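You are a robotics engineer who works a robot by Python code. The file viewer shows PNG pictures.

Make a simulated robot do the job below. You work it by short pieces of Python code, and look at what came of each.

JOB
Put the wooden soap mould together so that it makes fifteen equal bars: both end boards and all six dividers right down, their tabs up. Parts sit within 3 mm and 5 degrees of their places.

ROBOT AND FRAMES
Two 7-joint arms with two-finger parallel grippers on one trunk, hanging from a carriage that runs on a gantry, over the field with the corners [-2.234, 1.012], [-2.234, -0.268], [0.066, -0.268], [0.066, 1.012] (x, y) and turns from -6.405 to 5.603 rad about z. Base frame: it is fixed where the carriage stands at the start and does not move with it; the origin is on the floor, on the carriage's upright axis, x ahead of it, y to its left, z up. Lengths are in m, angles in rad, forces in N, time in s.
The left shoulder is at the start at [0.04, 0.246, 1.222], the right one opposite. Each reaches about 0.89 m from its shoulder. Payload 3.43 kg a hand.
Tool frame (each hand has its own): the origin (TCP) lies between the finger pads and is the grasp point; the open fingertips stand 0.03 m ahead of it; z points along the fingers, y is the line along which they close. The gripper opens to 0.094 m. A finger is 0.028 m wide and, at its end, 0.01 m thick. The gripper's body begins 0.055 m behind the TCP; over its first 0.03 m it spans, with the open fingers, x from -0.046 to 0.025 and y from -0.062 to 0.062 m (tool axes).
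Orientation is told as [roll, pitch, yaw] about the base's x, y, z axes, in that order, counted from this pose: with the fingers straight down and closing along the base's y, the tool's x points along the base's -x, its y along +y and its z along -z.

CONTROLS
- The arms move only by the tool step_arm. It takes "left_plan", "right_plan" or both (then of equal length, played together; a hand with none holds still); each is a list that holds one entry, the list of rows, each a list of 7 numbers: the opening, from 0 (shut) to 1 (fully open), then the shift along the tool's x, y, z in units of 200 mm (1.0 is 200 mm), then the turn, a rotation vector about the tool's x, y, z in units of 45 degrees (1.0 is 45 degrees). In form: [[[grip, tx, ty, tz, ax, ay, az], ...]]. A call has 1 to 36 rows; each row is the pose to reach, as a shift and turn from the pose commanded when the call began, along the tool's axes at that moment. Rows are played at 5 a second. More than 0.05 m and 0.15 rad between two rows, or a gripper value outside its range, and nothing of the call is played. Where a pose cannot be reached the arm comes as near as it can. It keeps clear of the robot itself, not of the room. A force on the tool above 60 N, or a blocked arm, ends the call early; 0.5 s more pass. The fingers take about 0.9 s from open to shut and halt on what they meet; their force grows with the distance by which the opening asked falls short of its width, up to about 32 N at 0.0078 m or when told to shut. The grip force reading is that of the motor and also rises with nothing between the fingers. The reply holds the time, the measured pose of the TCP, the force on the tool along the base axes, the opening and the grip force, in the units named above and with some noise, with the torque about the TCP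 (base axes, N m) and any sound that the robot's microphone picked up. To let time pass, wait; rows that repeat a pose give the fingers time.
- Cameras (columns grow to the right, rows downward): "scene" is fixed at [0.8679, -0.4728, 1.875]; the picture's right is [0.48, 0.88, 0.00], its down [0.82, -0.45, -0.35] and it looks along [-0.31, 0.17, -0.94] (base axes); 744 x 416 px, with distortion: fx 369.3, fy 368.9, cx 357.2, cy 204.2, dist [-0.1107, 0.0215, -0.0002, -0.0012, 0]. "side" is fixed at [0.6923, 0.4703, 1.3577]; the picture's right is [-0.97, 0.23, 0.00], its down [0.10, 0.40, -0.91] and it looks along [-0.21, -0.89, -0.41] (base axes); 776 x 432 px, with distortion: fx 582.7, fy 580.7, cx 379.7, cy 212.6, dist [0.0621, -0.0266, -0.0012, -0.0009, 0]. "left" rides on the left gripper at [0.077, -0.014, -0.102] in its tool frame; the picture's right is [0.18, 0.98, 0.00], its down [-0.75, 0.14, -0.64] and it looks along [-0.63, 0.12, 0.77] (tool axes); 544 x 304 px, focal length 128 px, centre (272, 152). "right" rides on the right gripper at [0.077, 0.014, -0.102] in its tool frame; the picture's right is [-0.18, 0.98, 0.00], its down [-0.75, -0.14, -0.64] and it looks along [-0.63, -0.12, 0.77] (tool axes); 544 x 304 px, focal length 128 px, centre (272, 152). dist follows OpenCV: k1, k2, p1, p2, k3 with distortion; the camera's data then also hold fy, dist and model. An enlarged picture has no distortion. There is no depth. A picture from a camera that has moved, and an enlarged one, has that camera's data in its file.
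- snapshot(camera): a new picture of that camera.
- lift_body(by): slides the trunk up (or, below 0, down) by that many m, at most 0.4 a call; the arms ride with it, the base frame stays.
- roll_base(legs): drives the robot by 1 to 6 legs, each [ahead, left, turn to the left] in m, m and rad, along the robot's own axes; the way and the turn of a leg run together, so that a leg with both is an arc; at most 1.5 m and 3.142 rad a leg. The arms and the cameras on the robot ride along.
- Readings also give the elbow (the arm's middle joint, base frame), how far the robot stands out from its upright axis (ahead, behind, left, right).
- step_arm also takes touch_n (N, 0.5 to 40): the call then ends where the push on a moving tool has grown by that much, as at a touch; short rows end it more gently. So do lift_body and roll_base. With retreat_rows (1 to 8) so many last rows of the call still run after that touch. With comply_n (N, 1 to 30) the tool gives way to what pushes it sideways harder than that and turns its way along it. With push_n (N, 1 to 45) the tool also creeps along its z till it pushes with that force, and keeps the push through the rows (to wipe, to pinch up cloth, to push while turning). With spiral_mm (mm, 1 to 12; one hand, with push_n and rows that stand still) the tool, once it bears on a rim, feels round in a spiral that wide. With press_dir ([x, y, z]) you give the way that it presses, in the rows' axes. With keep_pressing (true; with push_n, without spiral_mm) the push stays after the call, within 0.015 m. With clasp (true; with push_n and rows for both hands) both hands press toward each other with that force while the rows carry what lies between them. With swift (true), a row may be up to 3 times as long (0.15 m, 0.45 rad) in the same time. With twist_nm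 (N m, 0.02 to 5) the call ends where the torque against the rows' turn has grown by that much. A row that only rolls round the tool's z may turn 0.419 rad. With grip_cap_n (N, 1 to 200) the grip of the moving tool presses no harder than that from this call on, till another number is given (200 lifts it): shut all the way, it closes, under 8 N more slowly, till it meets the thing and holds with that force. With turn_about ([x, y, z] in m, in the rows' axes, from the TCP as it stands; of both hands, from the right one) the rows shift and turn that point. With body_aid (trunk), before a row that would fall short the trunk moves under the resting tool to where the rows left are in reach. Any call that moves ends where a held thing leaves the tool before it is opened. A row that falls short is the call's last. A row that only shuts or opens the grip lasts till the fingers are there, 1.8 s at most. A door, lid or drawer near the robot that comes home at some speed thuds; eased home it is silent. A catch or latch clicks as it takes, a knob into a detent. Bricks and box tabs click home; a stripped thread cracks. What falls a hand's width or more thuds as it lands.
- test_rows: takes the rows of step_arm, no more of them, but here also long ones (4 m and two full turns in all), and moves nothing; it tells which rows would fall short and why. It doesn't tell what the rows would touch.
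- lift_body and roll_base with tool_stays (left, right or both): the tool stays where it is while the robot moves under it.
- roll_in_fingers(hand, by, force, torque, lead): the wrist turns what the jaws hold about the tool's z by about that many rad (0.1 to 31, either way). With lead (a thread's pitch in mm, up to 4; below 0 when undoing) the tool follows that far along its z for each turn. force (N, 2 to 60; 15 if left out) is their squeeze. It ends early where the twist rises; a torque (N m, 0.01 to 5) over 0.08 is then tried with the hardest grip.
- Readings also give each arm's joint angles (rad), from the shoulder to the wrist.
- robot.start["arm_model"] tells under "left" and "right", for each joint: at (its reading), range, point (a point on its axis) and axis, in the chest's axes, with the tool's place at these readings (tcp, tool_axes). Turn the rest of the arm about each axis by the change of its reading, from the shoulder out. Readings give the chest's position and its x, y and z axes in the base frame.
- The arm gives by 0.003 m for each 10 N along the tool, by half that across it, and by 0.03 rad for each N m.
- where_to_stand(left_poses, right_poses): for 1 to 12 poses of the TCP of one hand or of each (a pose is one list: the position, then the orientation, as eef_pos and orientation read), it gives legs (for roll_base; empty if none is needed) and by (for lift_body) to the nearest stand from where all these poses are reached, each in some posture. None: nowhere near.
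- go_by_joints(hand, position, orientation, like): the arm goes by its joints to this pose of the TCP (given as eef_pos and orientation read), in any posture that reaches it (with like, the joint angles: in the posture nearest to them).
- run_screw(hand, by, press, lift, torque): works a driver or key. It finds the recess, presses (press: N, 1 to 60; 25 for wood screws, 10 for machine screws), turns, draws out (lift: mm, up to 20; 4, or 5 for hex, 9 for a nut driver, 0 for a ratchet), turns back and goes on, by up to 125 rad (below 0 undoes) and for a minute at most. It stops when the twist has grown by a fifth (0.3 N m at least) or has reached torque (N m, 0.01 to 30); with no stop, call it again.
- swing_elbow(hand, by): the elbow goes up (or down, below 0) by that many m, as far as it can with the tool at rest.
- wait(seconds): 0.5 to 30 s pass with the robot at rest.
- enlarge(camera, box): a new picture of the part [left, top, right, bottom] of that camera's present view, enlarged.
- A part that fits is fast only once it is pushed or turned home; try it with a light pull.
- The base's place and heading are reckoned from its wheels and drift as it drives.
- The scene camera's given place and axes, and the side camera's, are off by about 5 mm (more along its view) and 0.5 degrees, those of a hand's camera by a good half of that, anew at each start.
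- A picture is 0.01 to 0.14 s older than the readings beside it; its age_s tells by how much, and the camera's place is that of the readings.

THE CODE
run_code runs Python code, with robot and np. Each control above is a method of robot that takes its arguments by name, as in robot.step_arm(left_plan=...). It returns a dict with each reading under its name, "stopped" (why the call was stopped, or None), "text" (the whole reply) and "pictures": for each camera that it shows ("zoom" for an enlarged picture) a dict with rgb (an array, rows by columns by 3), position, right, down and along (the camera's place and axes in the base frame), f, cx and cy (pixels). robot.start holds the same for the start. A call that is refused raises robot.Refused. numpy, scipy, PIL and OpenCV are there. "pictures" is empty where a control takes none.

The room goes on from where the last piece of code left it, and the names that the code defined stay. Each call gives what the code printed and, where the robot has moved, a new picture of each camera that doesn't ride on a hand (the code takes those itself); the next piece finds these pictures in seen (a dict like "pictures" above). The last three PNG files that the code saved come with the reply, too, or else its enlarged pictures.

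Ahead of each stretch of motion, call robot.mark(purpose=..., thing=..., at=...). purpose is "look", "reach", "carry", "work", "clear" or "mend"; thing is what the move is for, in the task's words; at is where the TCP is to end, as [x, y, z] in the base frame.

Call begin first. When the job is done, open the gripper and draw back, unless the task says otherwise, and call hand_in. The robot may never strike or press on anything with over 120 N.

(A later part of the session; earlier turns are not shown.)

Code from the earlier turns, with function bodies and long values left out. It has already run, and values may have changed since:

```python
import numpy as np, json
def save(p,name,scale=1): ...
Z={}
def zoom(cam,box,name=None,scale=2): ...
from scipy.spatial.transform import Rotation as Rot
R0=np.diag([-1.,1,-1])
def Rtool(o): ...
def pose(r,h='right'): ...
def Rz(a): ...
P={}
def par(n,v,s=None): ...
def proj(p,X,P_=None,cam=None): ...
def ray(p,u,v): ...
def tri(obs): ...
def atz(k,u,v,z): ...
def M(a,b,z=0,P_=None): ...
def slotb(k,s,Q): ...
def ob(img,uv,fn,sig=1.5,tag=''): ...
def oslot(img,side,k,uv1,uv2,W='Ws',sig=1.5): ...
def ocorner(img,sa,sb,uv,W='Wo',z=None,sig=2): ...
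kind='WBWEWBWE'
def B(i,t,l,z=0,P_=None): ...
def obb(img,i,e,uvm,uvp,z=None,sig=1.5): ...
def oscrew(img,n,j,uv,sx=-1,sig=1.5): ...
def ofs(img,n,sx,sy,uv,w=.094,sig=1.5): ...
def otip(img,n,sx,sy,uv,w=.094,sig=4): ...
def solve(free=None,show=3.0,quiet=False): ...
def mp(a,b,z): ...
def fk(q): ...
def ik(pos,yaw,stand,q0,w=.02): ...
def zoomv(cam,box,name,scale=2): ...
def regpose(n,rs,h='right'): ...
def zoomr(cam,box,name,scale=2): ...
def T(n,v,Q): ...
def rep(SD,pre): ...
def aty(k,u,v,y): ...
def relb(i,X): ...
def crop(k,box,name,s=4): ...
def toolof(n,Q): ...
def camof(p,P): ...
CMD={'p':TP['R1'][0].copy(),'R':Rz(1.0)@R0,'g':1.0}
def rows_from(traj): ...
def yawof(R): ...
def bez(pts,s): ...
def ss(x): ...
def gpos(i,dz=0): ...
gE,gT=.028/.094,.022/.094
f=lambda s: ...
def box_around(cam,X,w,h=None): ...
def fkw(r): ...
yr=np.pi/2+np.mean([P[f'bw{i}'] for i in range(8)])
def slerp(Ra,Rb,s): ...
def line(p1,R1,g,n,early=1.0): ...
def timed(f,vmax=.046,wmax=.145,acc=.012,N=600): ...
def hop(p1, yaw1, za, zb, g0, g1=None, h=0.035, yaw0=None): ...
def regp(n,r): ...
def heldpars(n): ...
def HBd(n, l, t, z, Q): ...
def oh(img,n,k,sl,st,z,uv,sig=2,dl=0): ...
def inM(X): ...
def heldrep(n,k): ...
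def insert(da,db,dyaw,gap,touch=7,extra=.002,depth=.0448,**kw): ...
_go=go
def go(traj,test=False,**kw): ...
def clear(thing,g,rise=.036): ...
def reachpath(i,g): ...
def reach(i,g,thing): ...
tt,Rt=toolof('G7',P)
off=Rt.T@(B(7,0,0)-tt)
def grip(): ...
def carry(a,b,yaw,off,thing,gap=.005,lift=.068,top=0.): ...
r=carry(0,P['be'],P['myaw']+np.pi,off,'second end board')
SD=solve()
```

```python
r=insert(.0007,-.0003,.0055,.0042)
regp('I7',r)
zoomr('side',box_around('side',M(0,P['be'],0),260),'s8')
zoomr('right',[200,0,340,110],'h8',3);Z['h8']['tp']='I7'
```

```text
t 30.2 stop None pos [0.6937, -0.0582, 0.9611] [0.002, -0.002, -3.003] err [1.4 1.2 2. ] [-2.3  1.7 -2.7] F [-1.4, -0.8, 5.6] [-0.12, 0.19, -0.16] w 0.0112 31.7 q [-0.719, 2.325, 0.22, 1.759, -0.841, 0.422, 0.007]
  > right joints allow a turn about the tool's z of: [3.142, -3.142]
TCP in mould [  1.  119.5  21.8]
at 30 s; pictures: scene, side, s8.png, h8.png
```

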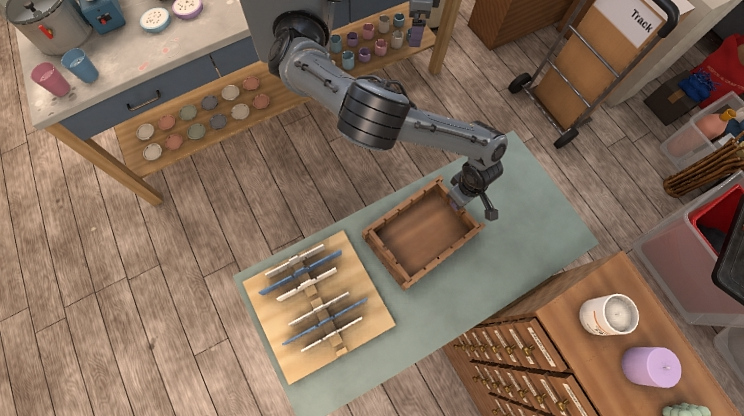

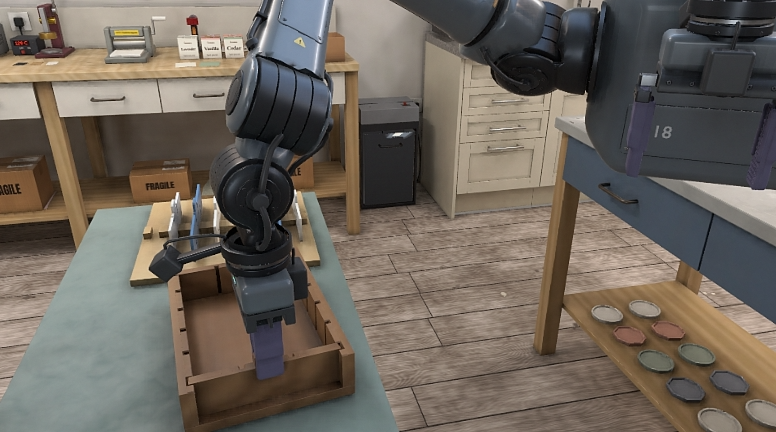

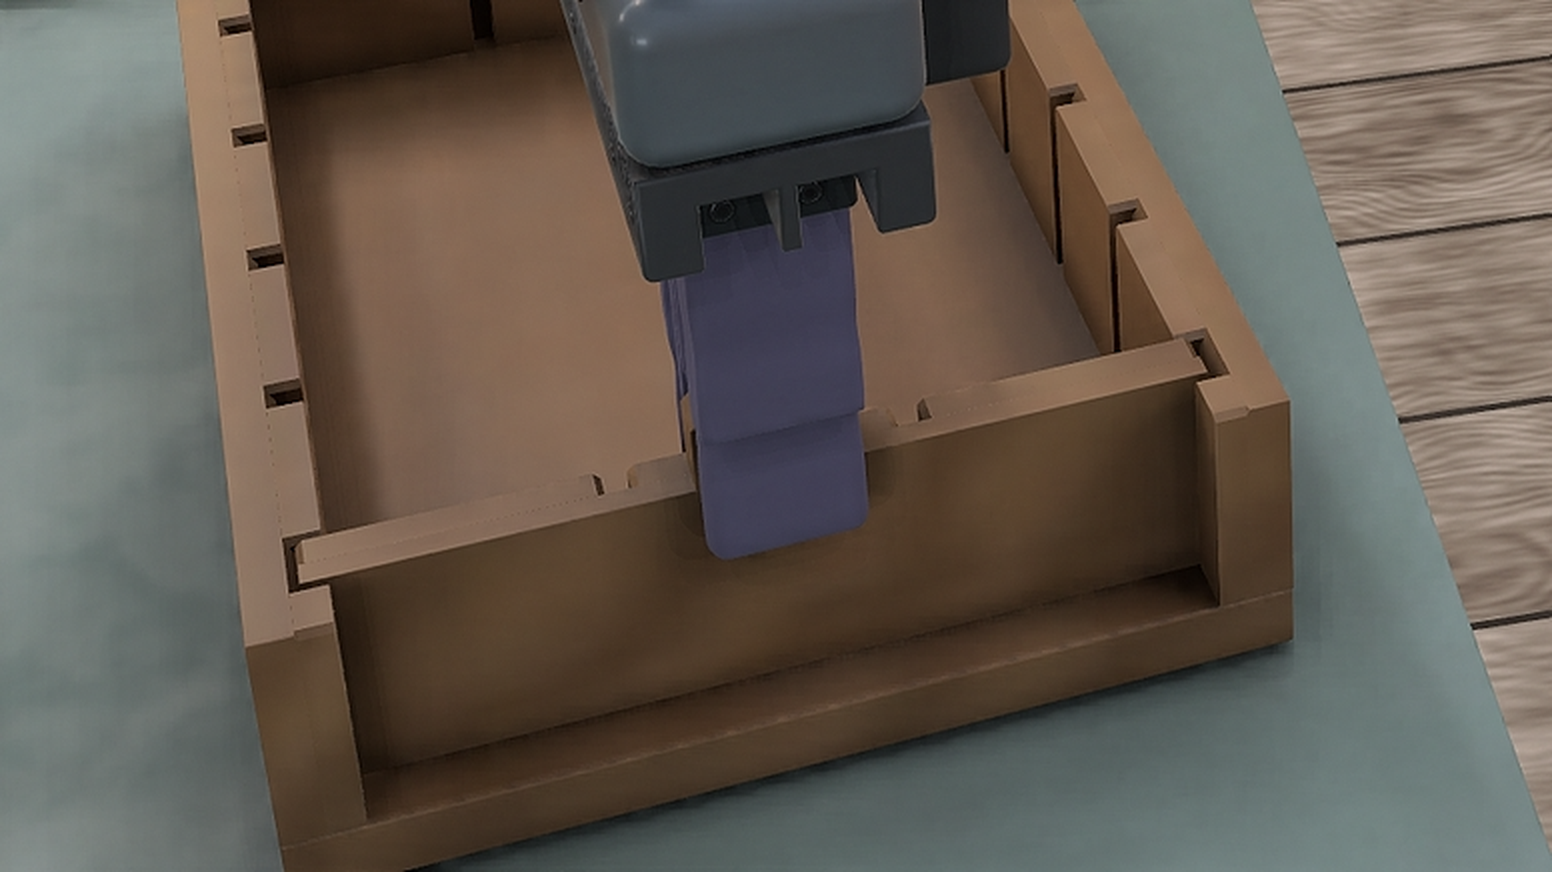

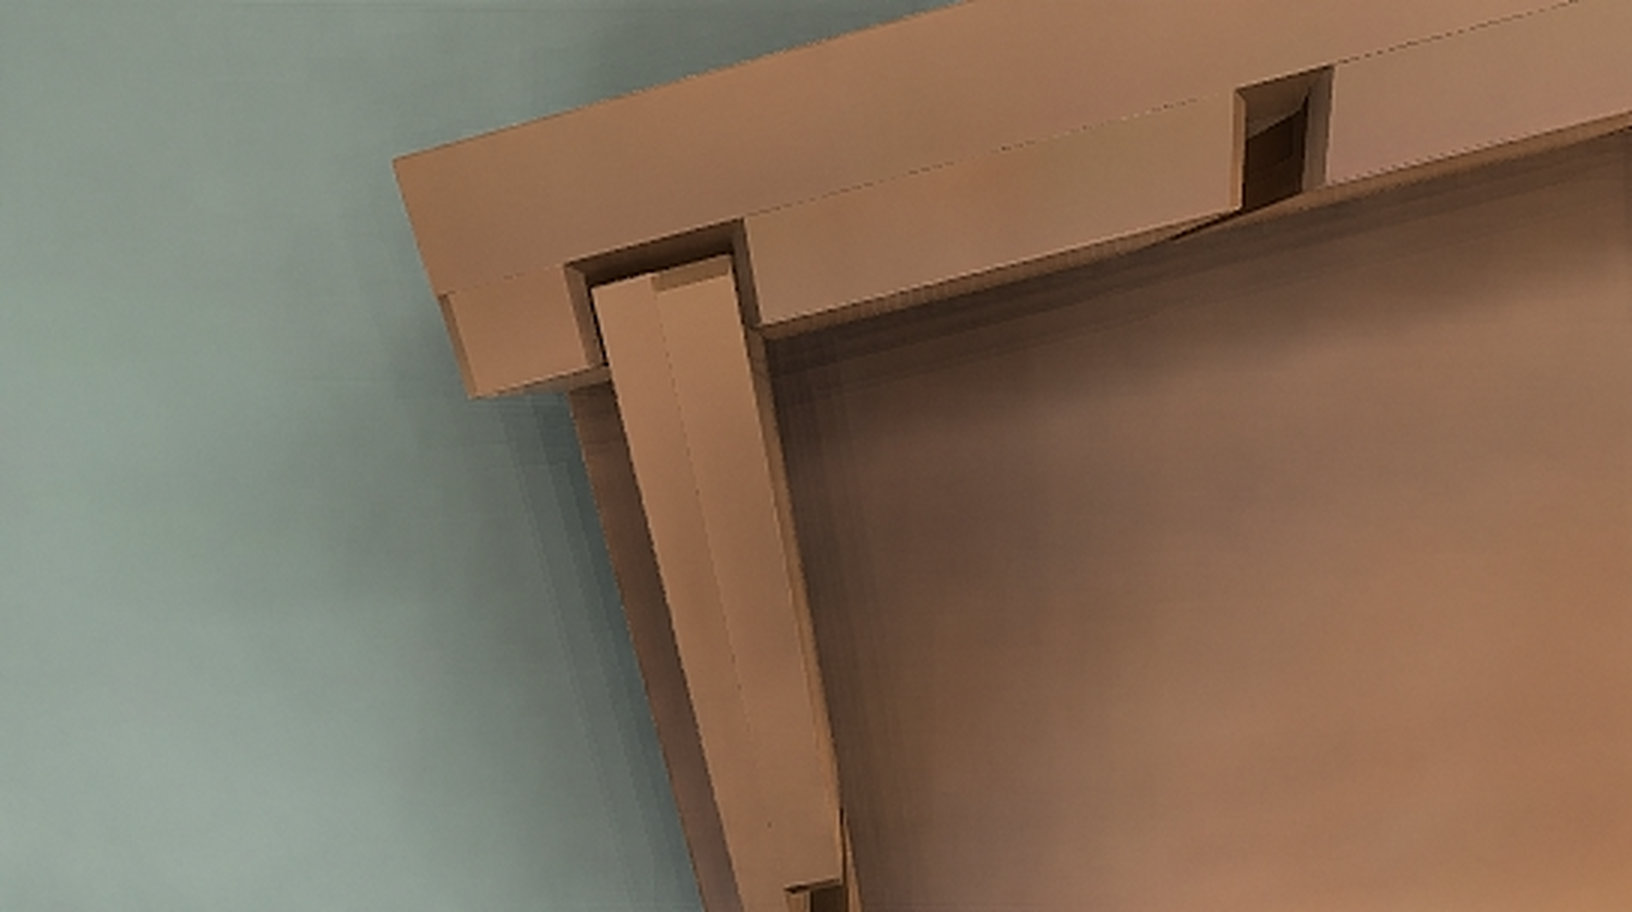

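```python
ZG=P['bz']+.0225+.0005
r=clear('second end board',gE,rise=.038)
assert not r['stopped'] and r['right_gripper_width']>.02
r=reach(6,gT,'first white divider with slits up');regp('G6',r)
zoomr('side',box_around('side',gpos(6,.02),180),'s9')
zoomr('right',[200,0,340,150],'h9',3);Z['h9']['tp']='G6'
zoomr('scene',[355,170,495,296],'c9')
```

```text
t 32.3 stop None pos [0.692, -0.0586, 0.9974] [0.002, -0.002, -3.003] err [-0.3  0.8  0.3] [-2.3  1.7 -2.7] F [0.0, 0.9, 0.2] [0.02, -0.03, -0.01] w 0.0283 0.0 q [-0.625, 2.335, 0.208, 1.775, -0.895, 0.476, -0.007]
  > right joints allow a turn about the tool's z of: [3.142, -3.142]
t 36.8 stop None pos [0.8278, -0.5149, 0.959] [0.0, -0.004, 1.571] err [ 0.6  0.8 -0.2] [ 4. -0.  4.] F [0.1, 0.5, -0.6] [0.0, 0.01, 0.03] w 0.0217 0.0 q [0.424, 1.957, -1.141, 1.206, -1.028, 0.567, 0.504]
  > right joints allow a turn about the tool's z of: [2.618, -5.061]
at 37 s; pictures: scene, side, s9.png, h9.png, c9.png
```

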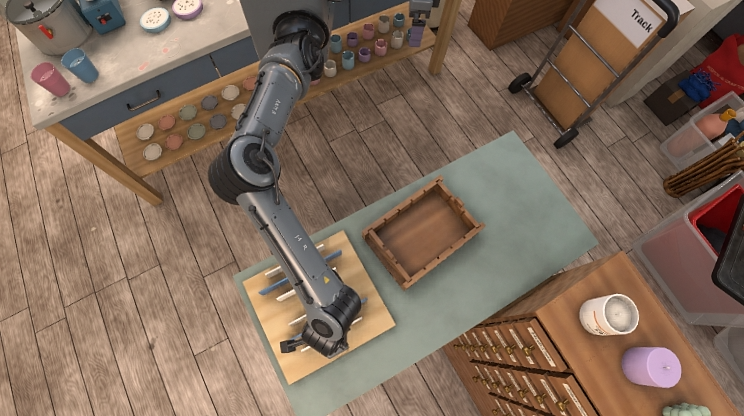

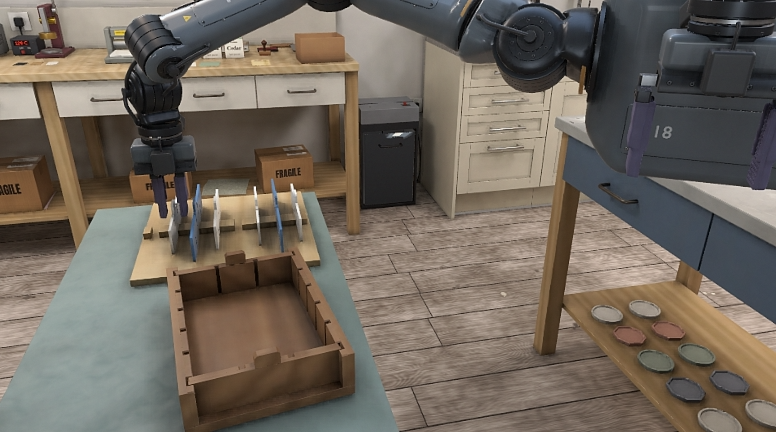

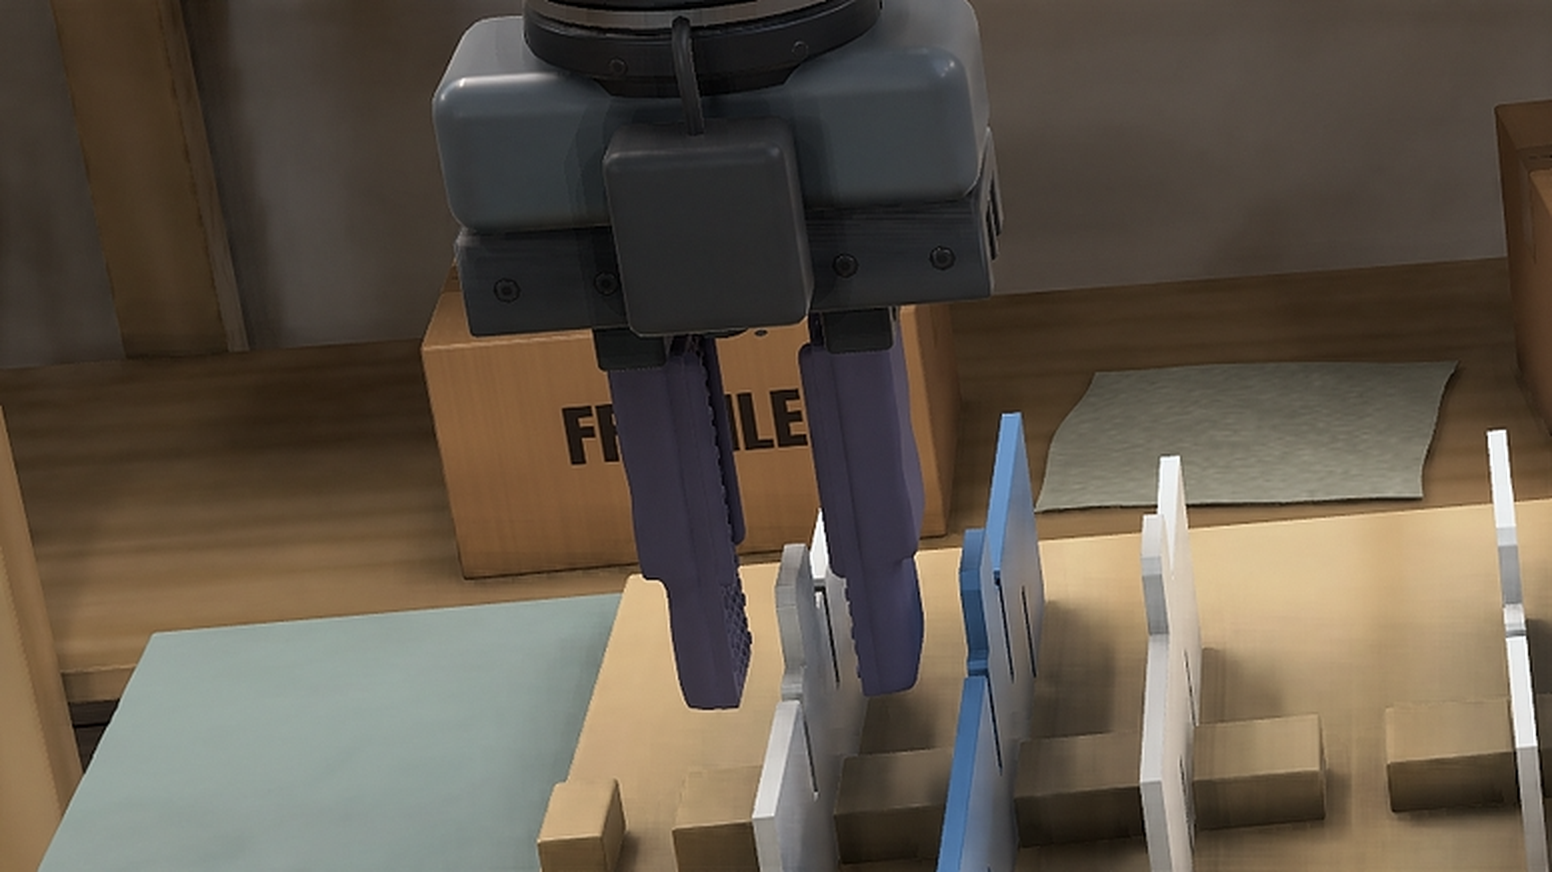

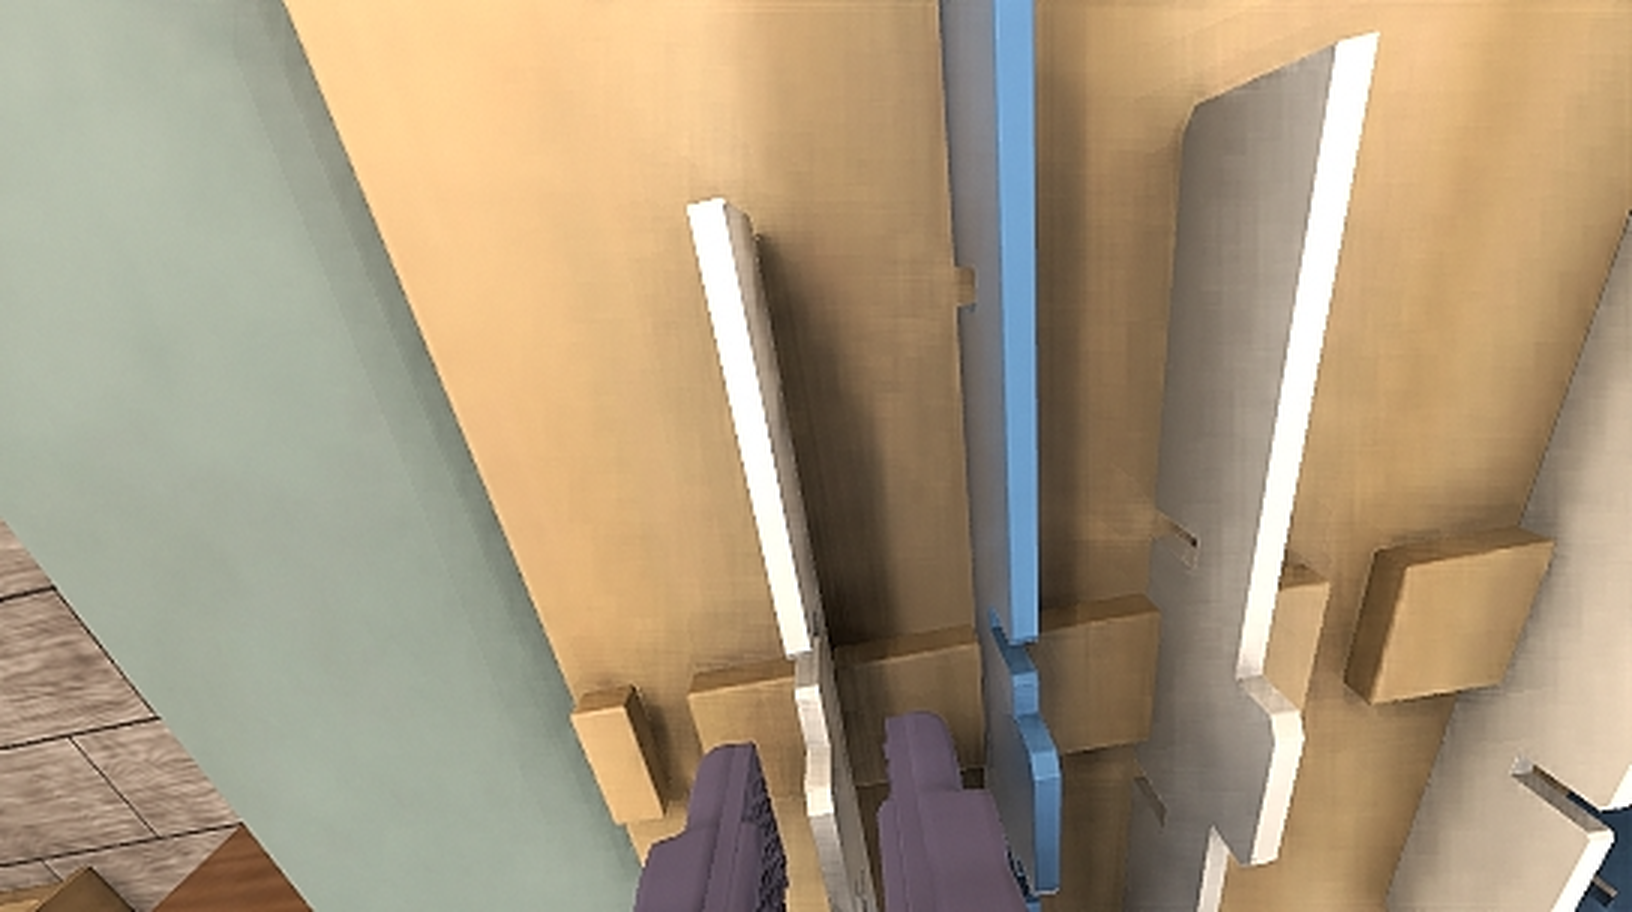

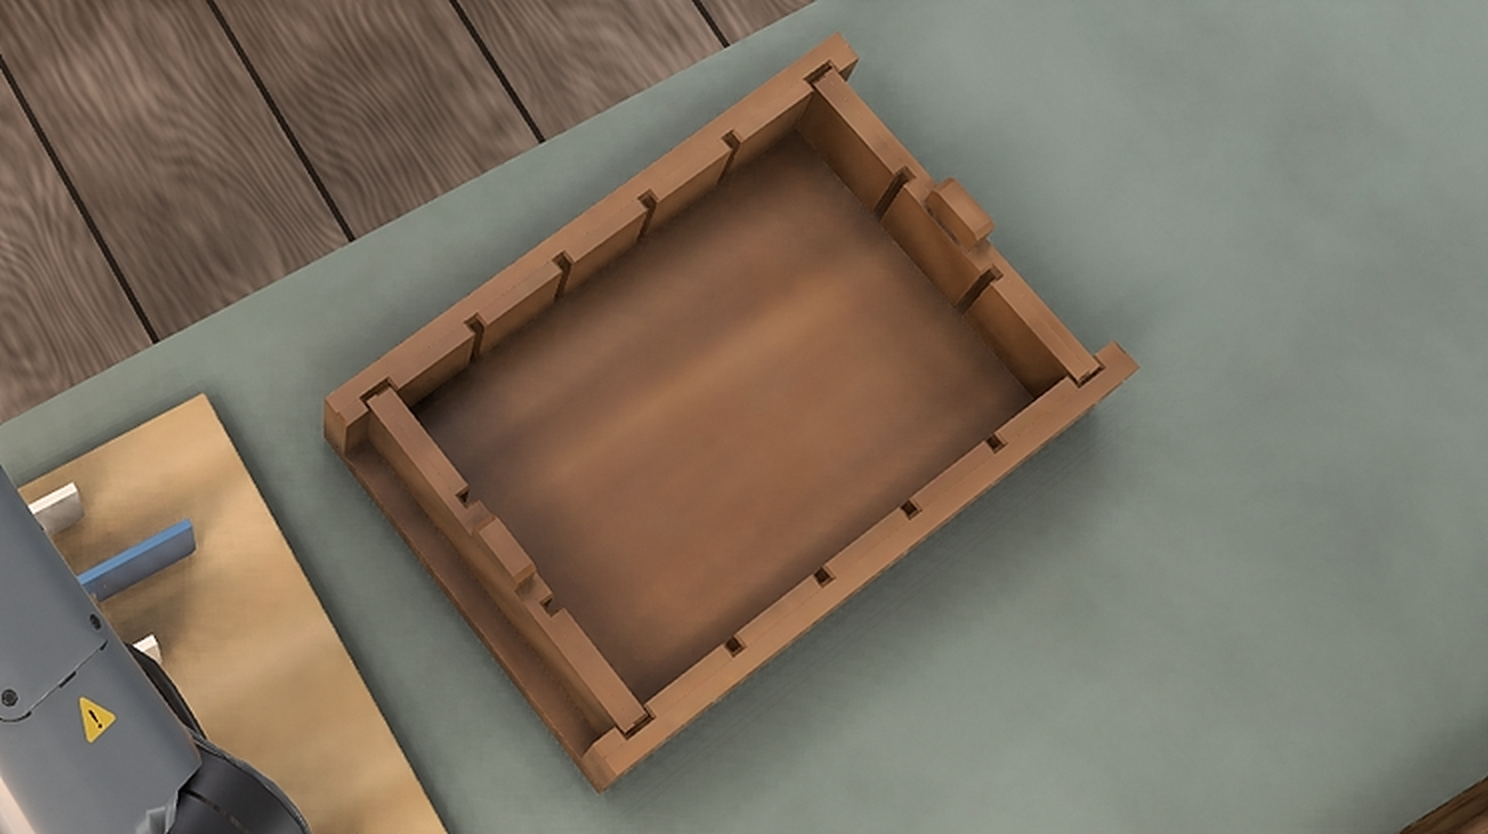

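```python
for j,uv in zip((-2,-1,1,2),((506,290),(605,283),(845,265),(942,258))): oscrew('s9','G6',j,uv)
obb('h9',6,-1,(724,197),(686,205));obb('h9',4,-1,(1379,32),(1336,41))
ob('h9',(809,651),lambda Q:B(6,-.002,-.030,0,Q),2);ob('h9',(1037,636),lambda Q:B(5,-.002,-.0262,0,Q),2)
SD=solve(lambda n:n.startswith('G6'));rep(SD,('G6',))
tt,Rt=toolof('G6',P);off=Rt.T@(B(6,0,0)-tt);print('board in tool',off,Rot.from_matrix(Rt@R0.T).as_euler('xyz'))
INRACK={0,1,2,4,5,6};PLACED=[(0,-P['be'],0,.083,.006),(0,P['be'],0,.083,.006)]
def boxes():
    bx=[]
    for i in INRACK:
        k=kind[i];bx+=[(B(i,0,0),0.,(P['t'+k],P['l'+k]),0),(B(i,0,0),0.,(P['t'+k],.013),.0165)]
    for s in(-1,1): bx.append((M(s*.0864,0),P['myaw'],(.0074,P['L']),0))
    for a,b,o,l,t in PLACED:
        bx+=[(M(a,b),P['myaw'],(t,l) if o else (l,t),0),(M(a,b),P['myaw'],(t,.013) if o else (.013,t),.0165)]
    return bx
def clearance(tr,pts):
    full=[(CMD['p'],CMD['R'],0)]+tr;out=[]
    for a,b in zip(full,full[1:]):
        m=1
        for s in np.linspace(.2,1,5):
            X=a[0]+(b[0]-a[0])*s+pts@slerp(a[1],b[1],s).T
            for c,yw,(hx,hy),dz in boxes():
                q=(X-c)@Rz(yw);d=np.maximum(np.c_[abs(q[:,0])-hx,abs(q[:,1])-hy,q[:,2]-dz],0)
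                m=min(m,np.linalg.norm(d,axis=1).min())
        out.append(round(m*1000))
    return out
def carry(i,a,b,yaw,off,thing,gap=.005,lift=.068,dyaw=0.,zb=.014,run=True):
    Rp=Rz(yaw)@R0;INRACK.discard(i)
    ph=M(a,b,gap+.0448+off[2])-Rp@np.array([off[0],0,0])
    tr=hop(ph,yaw+dyaw,CMD['p'][2]+lift,ph[2]+zb,0.)
    L=P['l'+kind[i]];pts=np.c_[np.linspace(-L,L,80),np.zeros(80),np.full(80,.0448+off[2])]
    cl=clearance(tr,pts);print('clearance mm',cl)
    t=go(tr,test=True)['text']
    if 'every row' not in t or min(cl[:-2])<8: print(t);raise RuntimeError
    if not run: return
    robot.mark(purpose='carry',thing=thing,at=list(M(a,b,off[2])))
    r=go(tr);CMD['yaw']=yaw+dyaw;return r
carry(6,.0003,-1.5*P['p'],P['myaw']+np.pi,off,'',dyaw=.004,run=False)
r=grip()
assert .0005<r['right_gripper_width']<.006
r=carry(6,.0003,-1.5*P['p'],P['myaw']+np.pi,off,'first white divider with slits up',dyaw=.004);regp('H6',r)
zoomr('side',box_around('side',M(0,-1.5*P['p'],.04),240),'s10')
zoomr('scene',box_around('scene',M(0,-1.5*P['p'],.04),124),'c10')
zoomr('right',[200,0,340,110],'h10',3);Z['h10']['tp']='H6'
```

```text
rms 0.5870880639146168
G6_t0=-0.4±0.1; G6_r0=-0.3±1.3; G6_t1=-0.7±0.1; G6_r1=0.1±1.1; G6_t2=-0.3±0.1; G6_r2=0.1±1.0
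board in tool [0.00027096 0.00012746 0.02241683] [ 1.39268741e-04 -3.66715507e-03  1.57113820e+00]
clearance mm [33, 33, 33, 31, 33, 35, 40, 48, 42, 36, 34, 29, 25, 23, 23, 29, 20, 9, 5]
t 37.5 stop None pos [0.8278, -0.515, 0.9589] [0.0, -0.005, 1.563] err [ 0.6  0.7 -0.3] [ 5. -0. -4.] F [-0.1, -0.2, -0.1] [0.01, -0.02, -0.01] w 0.003 32.2 q [0.426, 1.957, -1.141, 1.206, -1.03, 0.565, 0.511]
  > right joints allow a turn about the tool's z of: [2.618, -5.061]
clearance mm [33, 33, 33, 31, 33, 35, 40, 48, 42, 36, 34, 29, 25, 23, 23, 29, 20, 9, 5]
t 41.8 stop None pos [0.718, -0.246, 1.0109] [-0.002, 0.001, -3.002] err [-0.2 -1.  -0.6] [ 2.1 -0.7  0.4] F [-0.6, 0.2, -0.1] [-0.01, -0.05, -0.02] w 0.003 32.3 q [0.026, 2.185, -0.471, 1.93, -0.946, 0.429, -0.367]
  > right joints allow a turn about the tool's z of: [3.491, -2.793]
at 42 s; pictures: scene, side, s10.png, c10.png, h10.png
```

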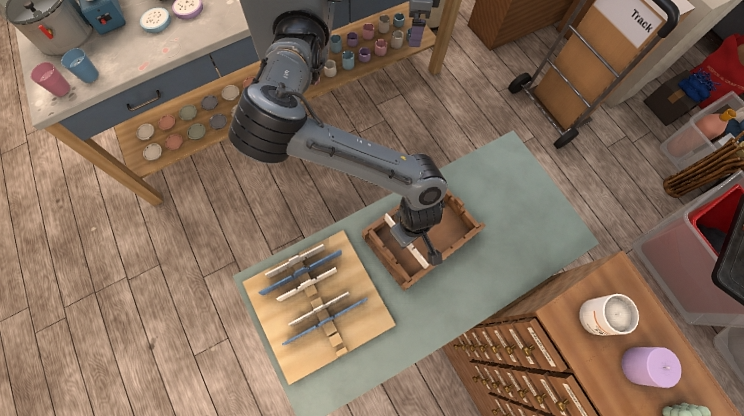

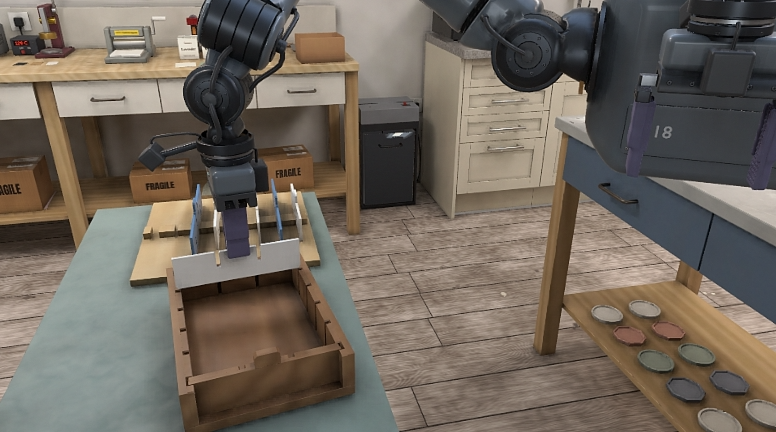

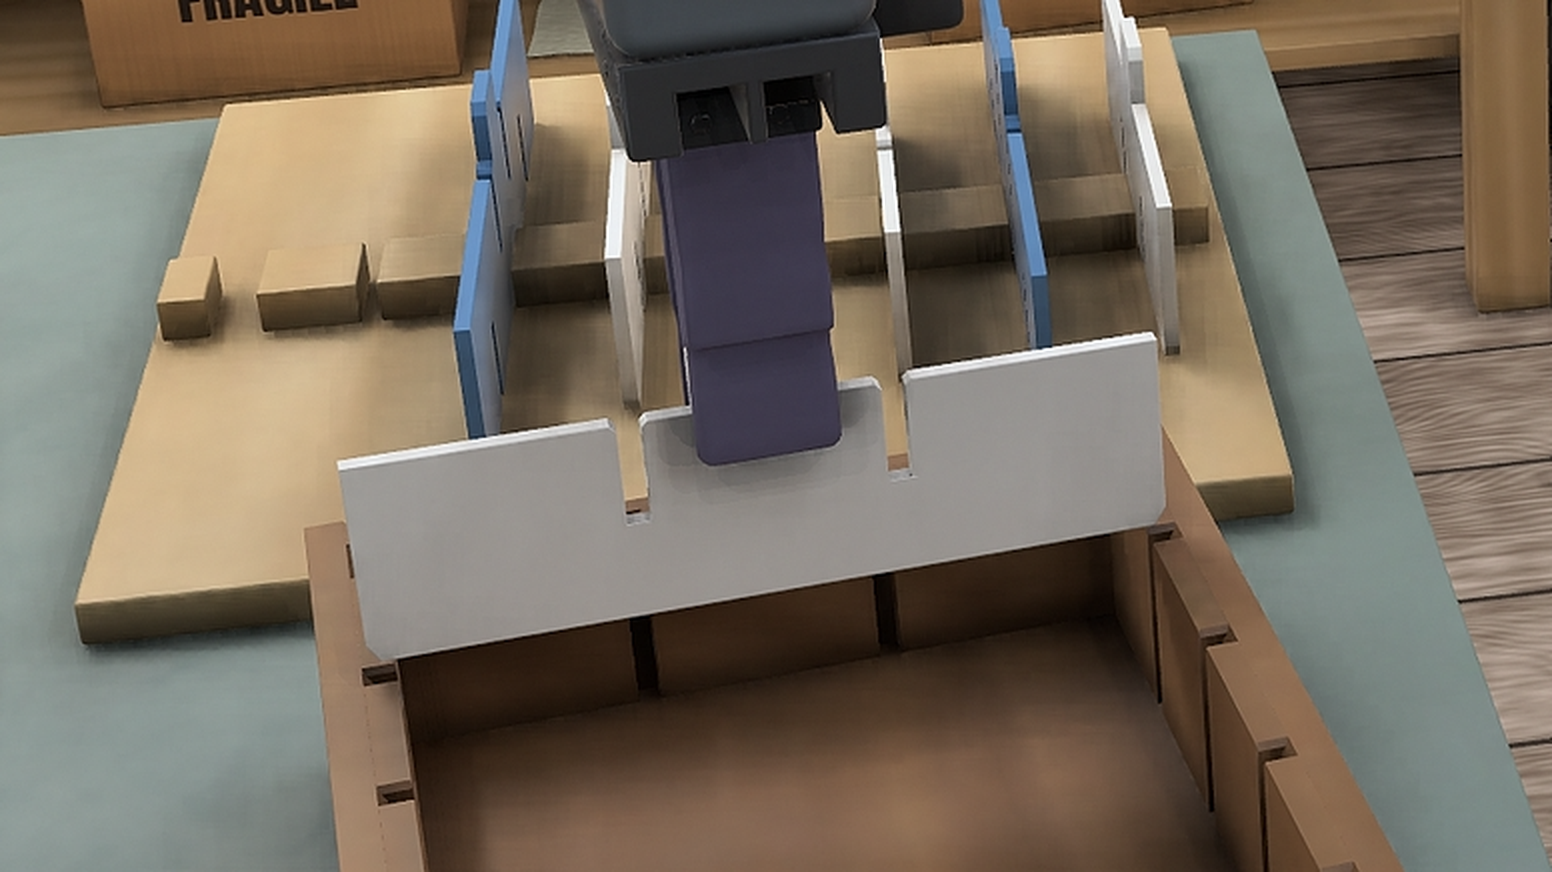

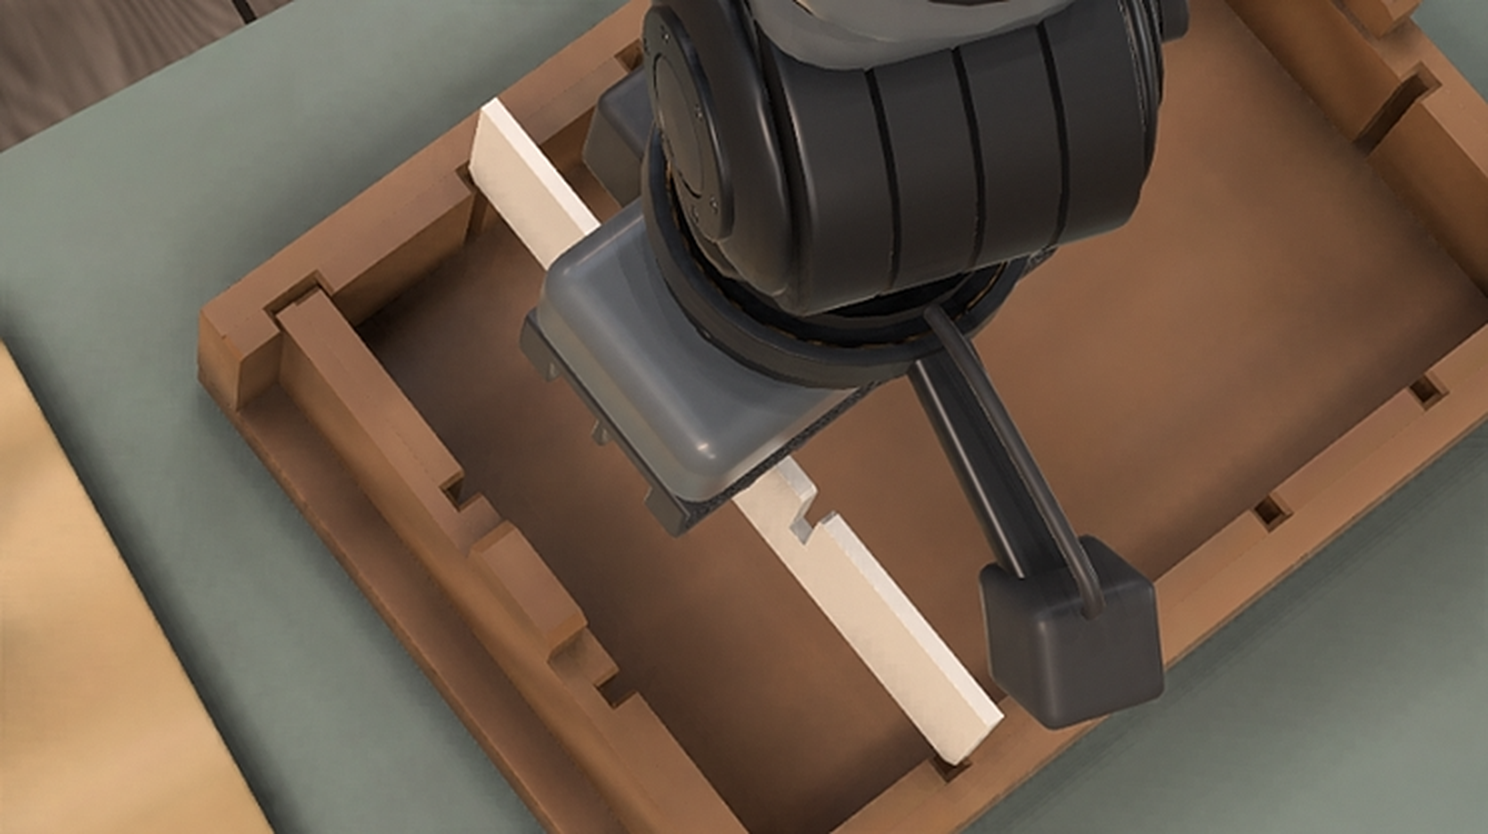

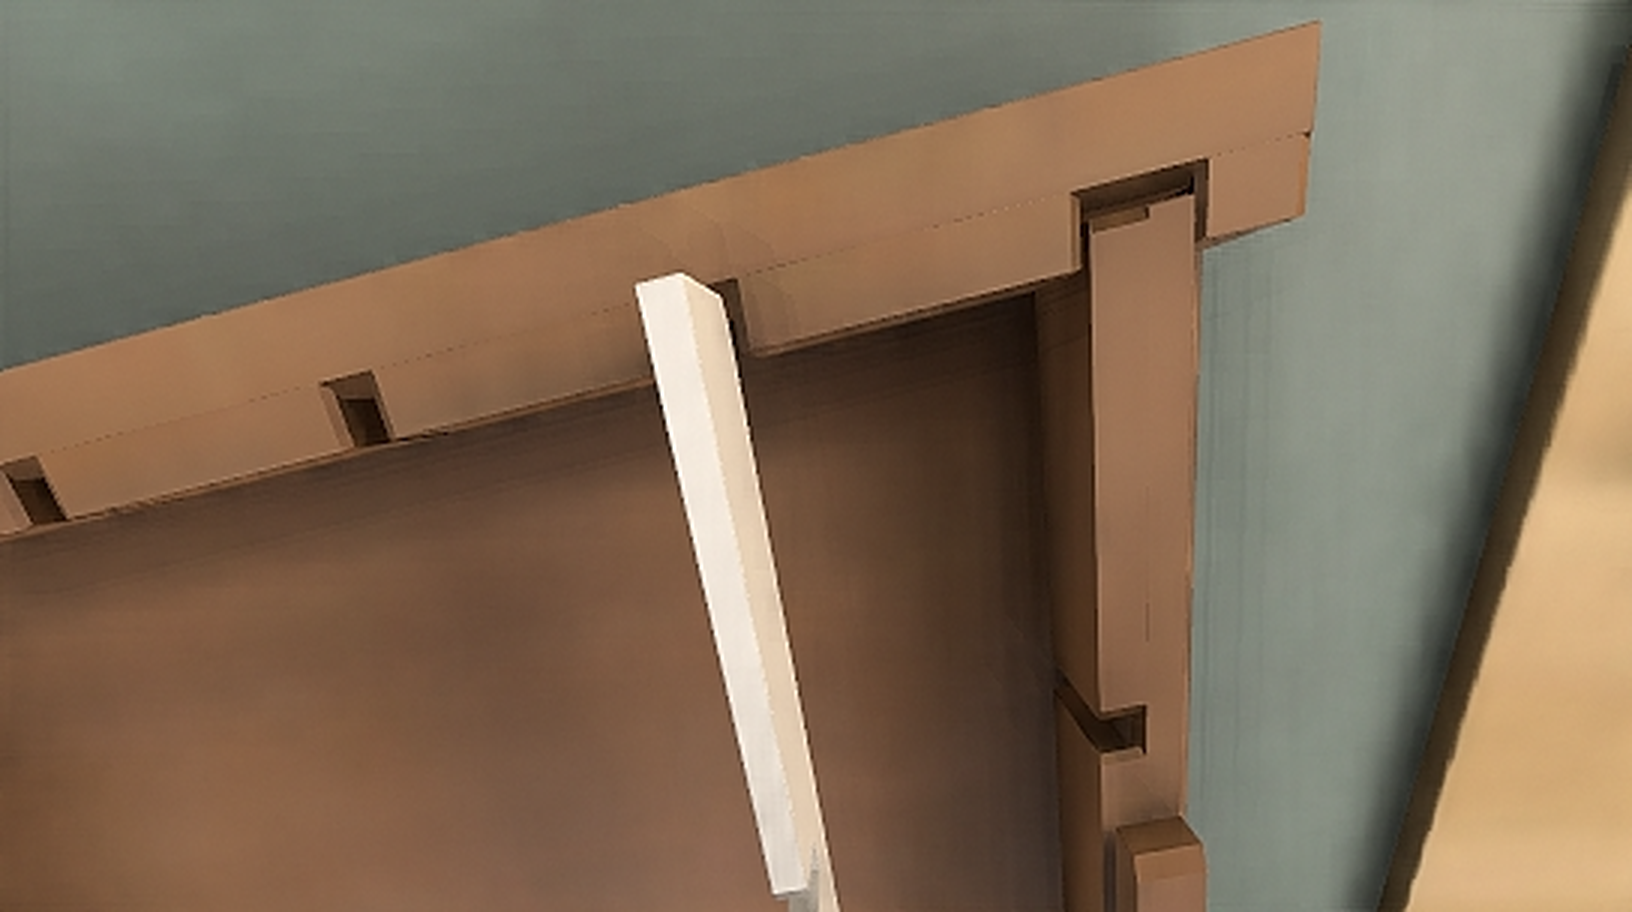

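```python
heldpars('H6');n='H6'
oh('s10',n,'W',1,-1,0,(339,471));oh('s10',n,'W',-1,-1,0,(1156,341));oh('s10',n,'W',1,1,0,(337,461));oh('s10',n,'W',-1,1,0,(1151,332))
oh('s10',n,'W',1,-1,'b',(381,658),2.5,dl=.003);oh('s10',n,'W',-1,-1,'b',(1152,523),2.5,dl=.003);oh('s10',n,'W',1,-1,.0418,(365,644),2.5);oh('s10',n,'W',-1,-1,.0418,(1165,508),2.5)
oh('c10',n,'W',-1,1,0,(482,108));oh('c10',n,'W',-1,-1,0,(496,97));oh('c10',n,'W',1,1,0,(990,727));oh('c10',n,'W',1,-1,0,(1005,715))
oh('h10',n,'W',1,-1,0,(635,285));oh('h10',n,'W',1,1,0,(681,272));oh('h10',n,'W',1,1,.0418,(722,295),3);oh('h10',n,'W',1,-1,0,(775,893),3,dl=.0833-.0303)
ocorner('h10',1,-1,(1321,20));oslot('h10',1,0,(1209,159),(1072,194));oslot('h10',1,1,(738,279),None);oslot('h10',1,2,(374,371),(319,384));oslot('h10',1,3,(39,456),None)
ocorner('c10',-1,-1,(201,311));ocorner('s10',1,-1,(304,528))
SD=solve();rep(SD,('m','H6','l','t','h'))
heldrep('H6','W');print(toolof(n,P)[0],CMD['p'],Rot.from_matrix(toolof(n,P)[1]@CMD['R'].T).as_rotvec())
def top(k,uvs): return [list((1000*inM(atz(k,u,v,P['mz'])))[:2].round(1)) for u,v in uvs]
print('E- grooves',np.array(top('h10',[(1146,704),(1145,754)])),np.array(top('c10',[(441,489),(458,512),(595,685),(613,708)])))
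```

```text
rms 0.584354528550763
left_t0=0.0±3.0; left_r0=-0.0±5.0; left_t1=-0.0±3.0; left_r1=-0.0±5.0; left_t2=0.0±4.8; left_r2=-0.0±5.0; mx=708.8±0.3; my=-176.8±0.3; mz=939.4±0.4; myaw=135.5±1.1; hs=3.6±0.0; he=7.6±0.0; lW=83.3±0.1; lB=117.1±0.1; lE=82.7±0.1; tW=2.0±0.0; tB=2.0±0.1; tE=5.8±0.1; hE=44.5±0.2; H6_t0=0.5±0.3; H6_r0=0.1±1.4; H6_t1=0.8±0.4; H6_r1=-0.0±1.4; H6_t2=-0.4±0.3; H6_r2=-1.6±1.0; H6_h0=0.1±0.1; H6_w0=-1.8±3.7; H6_h1=0.1±0.2; H6_w1=7.0±2.4; H6_h2=-0.2±0.4; H6_w2=-0.6±1.8
bottom end 1 [ 84.09 -68.84   4.92] top [ 83.73 -68.85  49.45]
bottom end -1 [-82.42 -69.35   3.58] top [-82.78 -69.36  48.11]
[ 0.71849675 -0.24522646  1.01046535] [ 0.71816267 -0.24504957  1.01152413] [ 0.00218531 -0.00075984 -0.0012417 ]
E- grooves [[  30.8 -119.9]
 [  24.  -119.7]] [[ -29.7 -119.9]
 [ -23.4 -120.1]
 [  24.2 -119.8]
 [  30.4 -119.8]]
at 42 s; pictures: none, as the robot has not moved
```

```python
def correction(n,k,a,b,along,gain=.85):
    L=P['l'+k];h=.0448
    e1,e2=inM(HBd(n,L,0,h,P)),inM(HBd(n,-L,0,h,P));c=(e1+e2)/2;u=(e1-e2)/np.linalg.norm(e1-e2)
    up=inM(HBd(n,0,0,0,P))-c;up/=np.linalg.norm(up)
    want=np.array([1.,0,0]) if along=='a' else np.array([0,1.,0]);want*=np.sign(want@u)
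    rv=Rot.align_vectors([want,[0,0,1]],[u,up],weights=[1,1])[0].as_rotvec()
    rv-=want*(rv@want)*.5
    rv*=gain
    tcp=inM(toolof(n,P)[0]);c2=tcp+Rot.from_rotvec(rv).apply(c-tcp)
    d=np.array([a,b,0])-c2;d[2]=0
    print('rot mrad',(rv*1000).round(1),'shift mm',(d*1000).round(2),'gap',round(c2[2]*1000,1))
    return d,rv,c2[2]
def insert2(d,rv,gap,touch=7,extra=.002,depth=.0448,**kw):
    p0=CMD['p'].copy();d=Rz(P['myaw'])@d;R1=Rot.from_rotvec(Rz(P['myaw'])@rv).as_matrix()@CMD['R'];CMD['yaw']+=rv[2]
    tot=gap+depth+extra
    zs=[gap*.2,gap*.55,gap,gap+.003]+list(np.arange(gap+.0075,tot-.004,.0048))+[tot-.003,tot-.001,tot]
    tr=[(p0+d*(.8 if k==0 else 1)-[0,0,z],R1,0.) for k,z in enumerate(zs)]
    r=go(tr,touch_n=touch,**kw)
    print('TCP in mould',(1000*inM(pose(r)[0])).round(1))
    return r
r=insert2(*correction('H6','W',.0004,-1.5*P['p'],'a'))
regp('I6',r)
zoomr('side',box_around('side',M(0,-1.5*P['p'],0),220),'s11')
zoomr('right',[200,0,340,110],'h11',3);Z['h11']['tp']='I6'
```

```text
rot mrad [-0.1  6.8 -2.6] shift mm [0.02 0.2  0.  ] gap 4.0
t 44.9 stop None pos [0.7198, -0.2444, 0.9612] [0.001, -0.006, -3.006] err [1.6 0.4 0.5] [-0.8 -0.9 -1. ] F [0.1, 0.8, 1.5] [-0.01, -0.08, 0.0] w 0.003 32.4 q [-0.059, 2.096, -0.464, 1.908, -0.909, 0.337, -0.367]
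  > right joints allow a turn about the tool's z of: [3.491, -2.967]
TCP in mould [  1.8 -68.4  21.8]
at 45 s; pictures: scene, side, s11.png, h11.png
```

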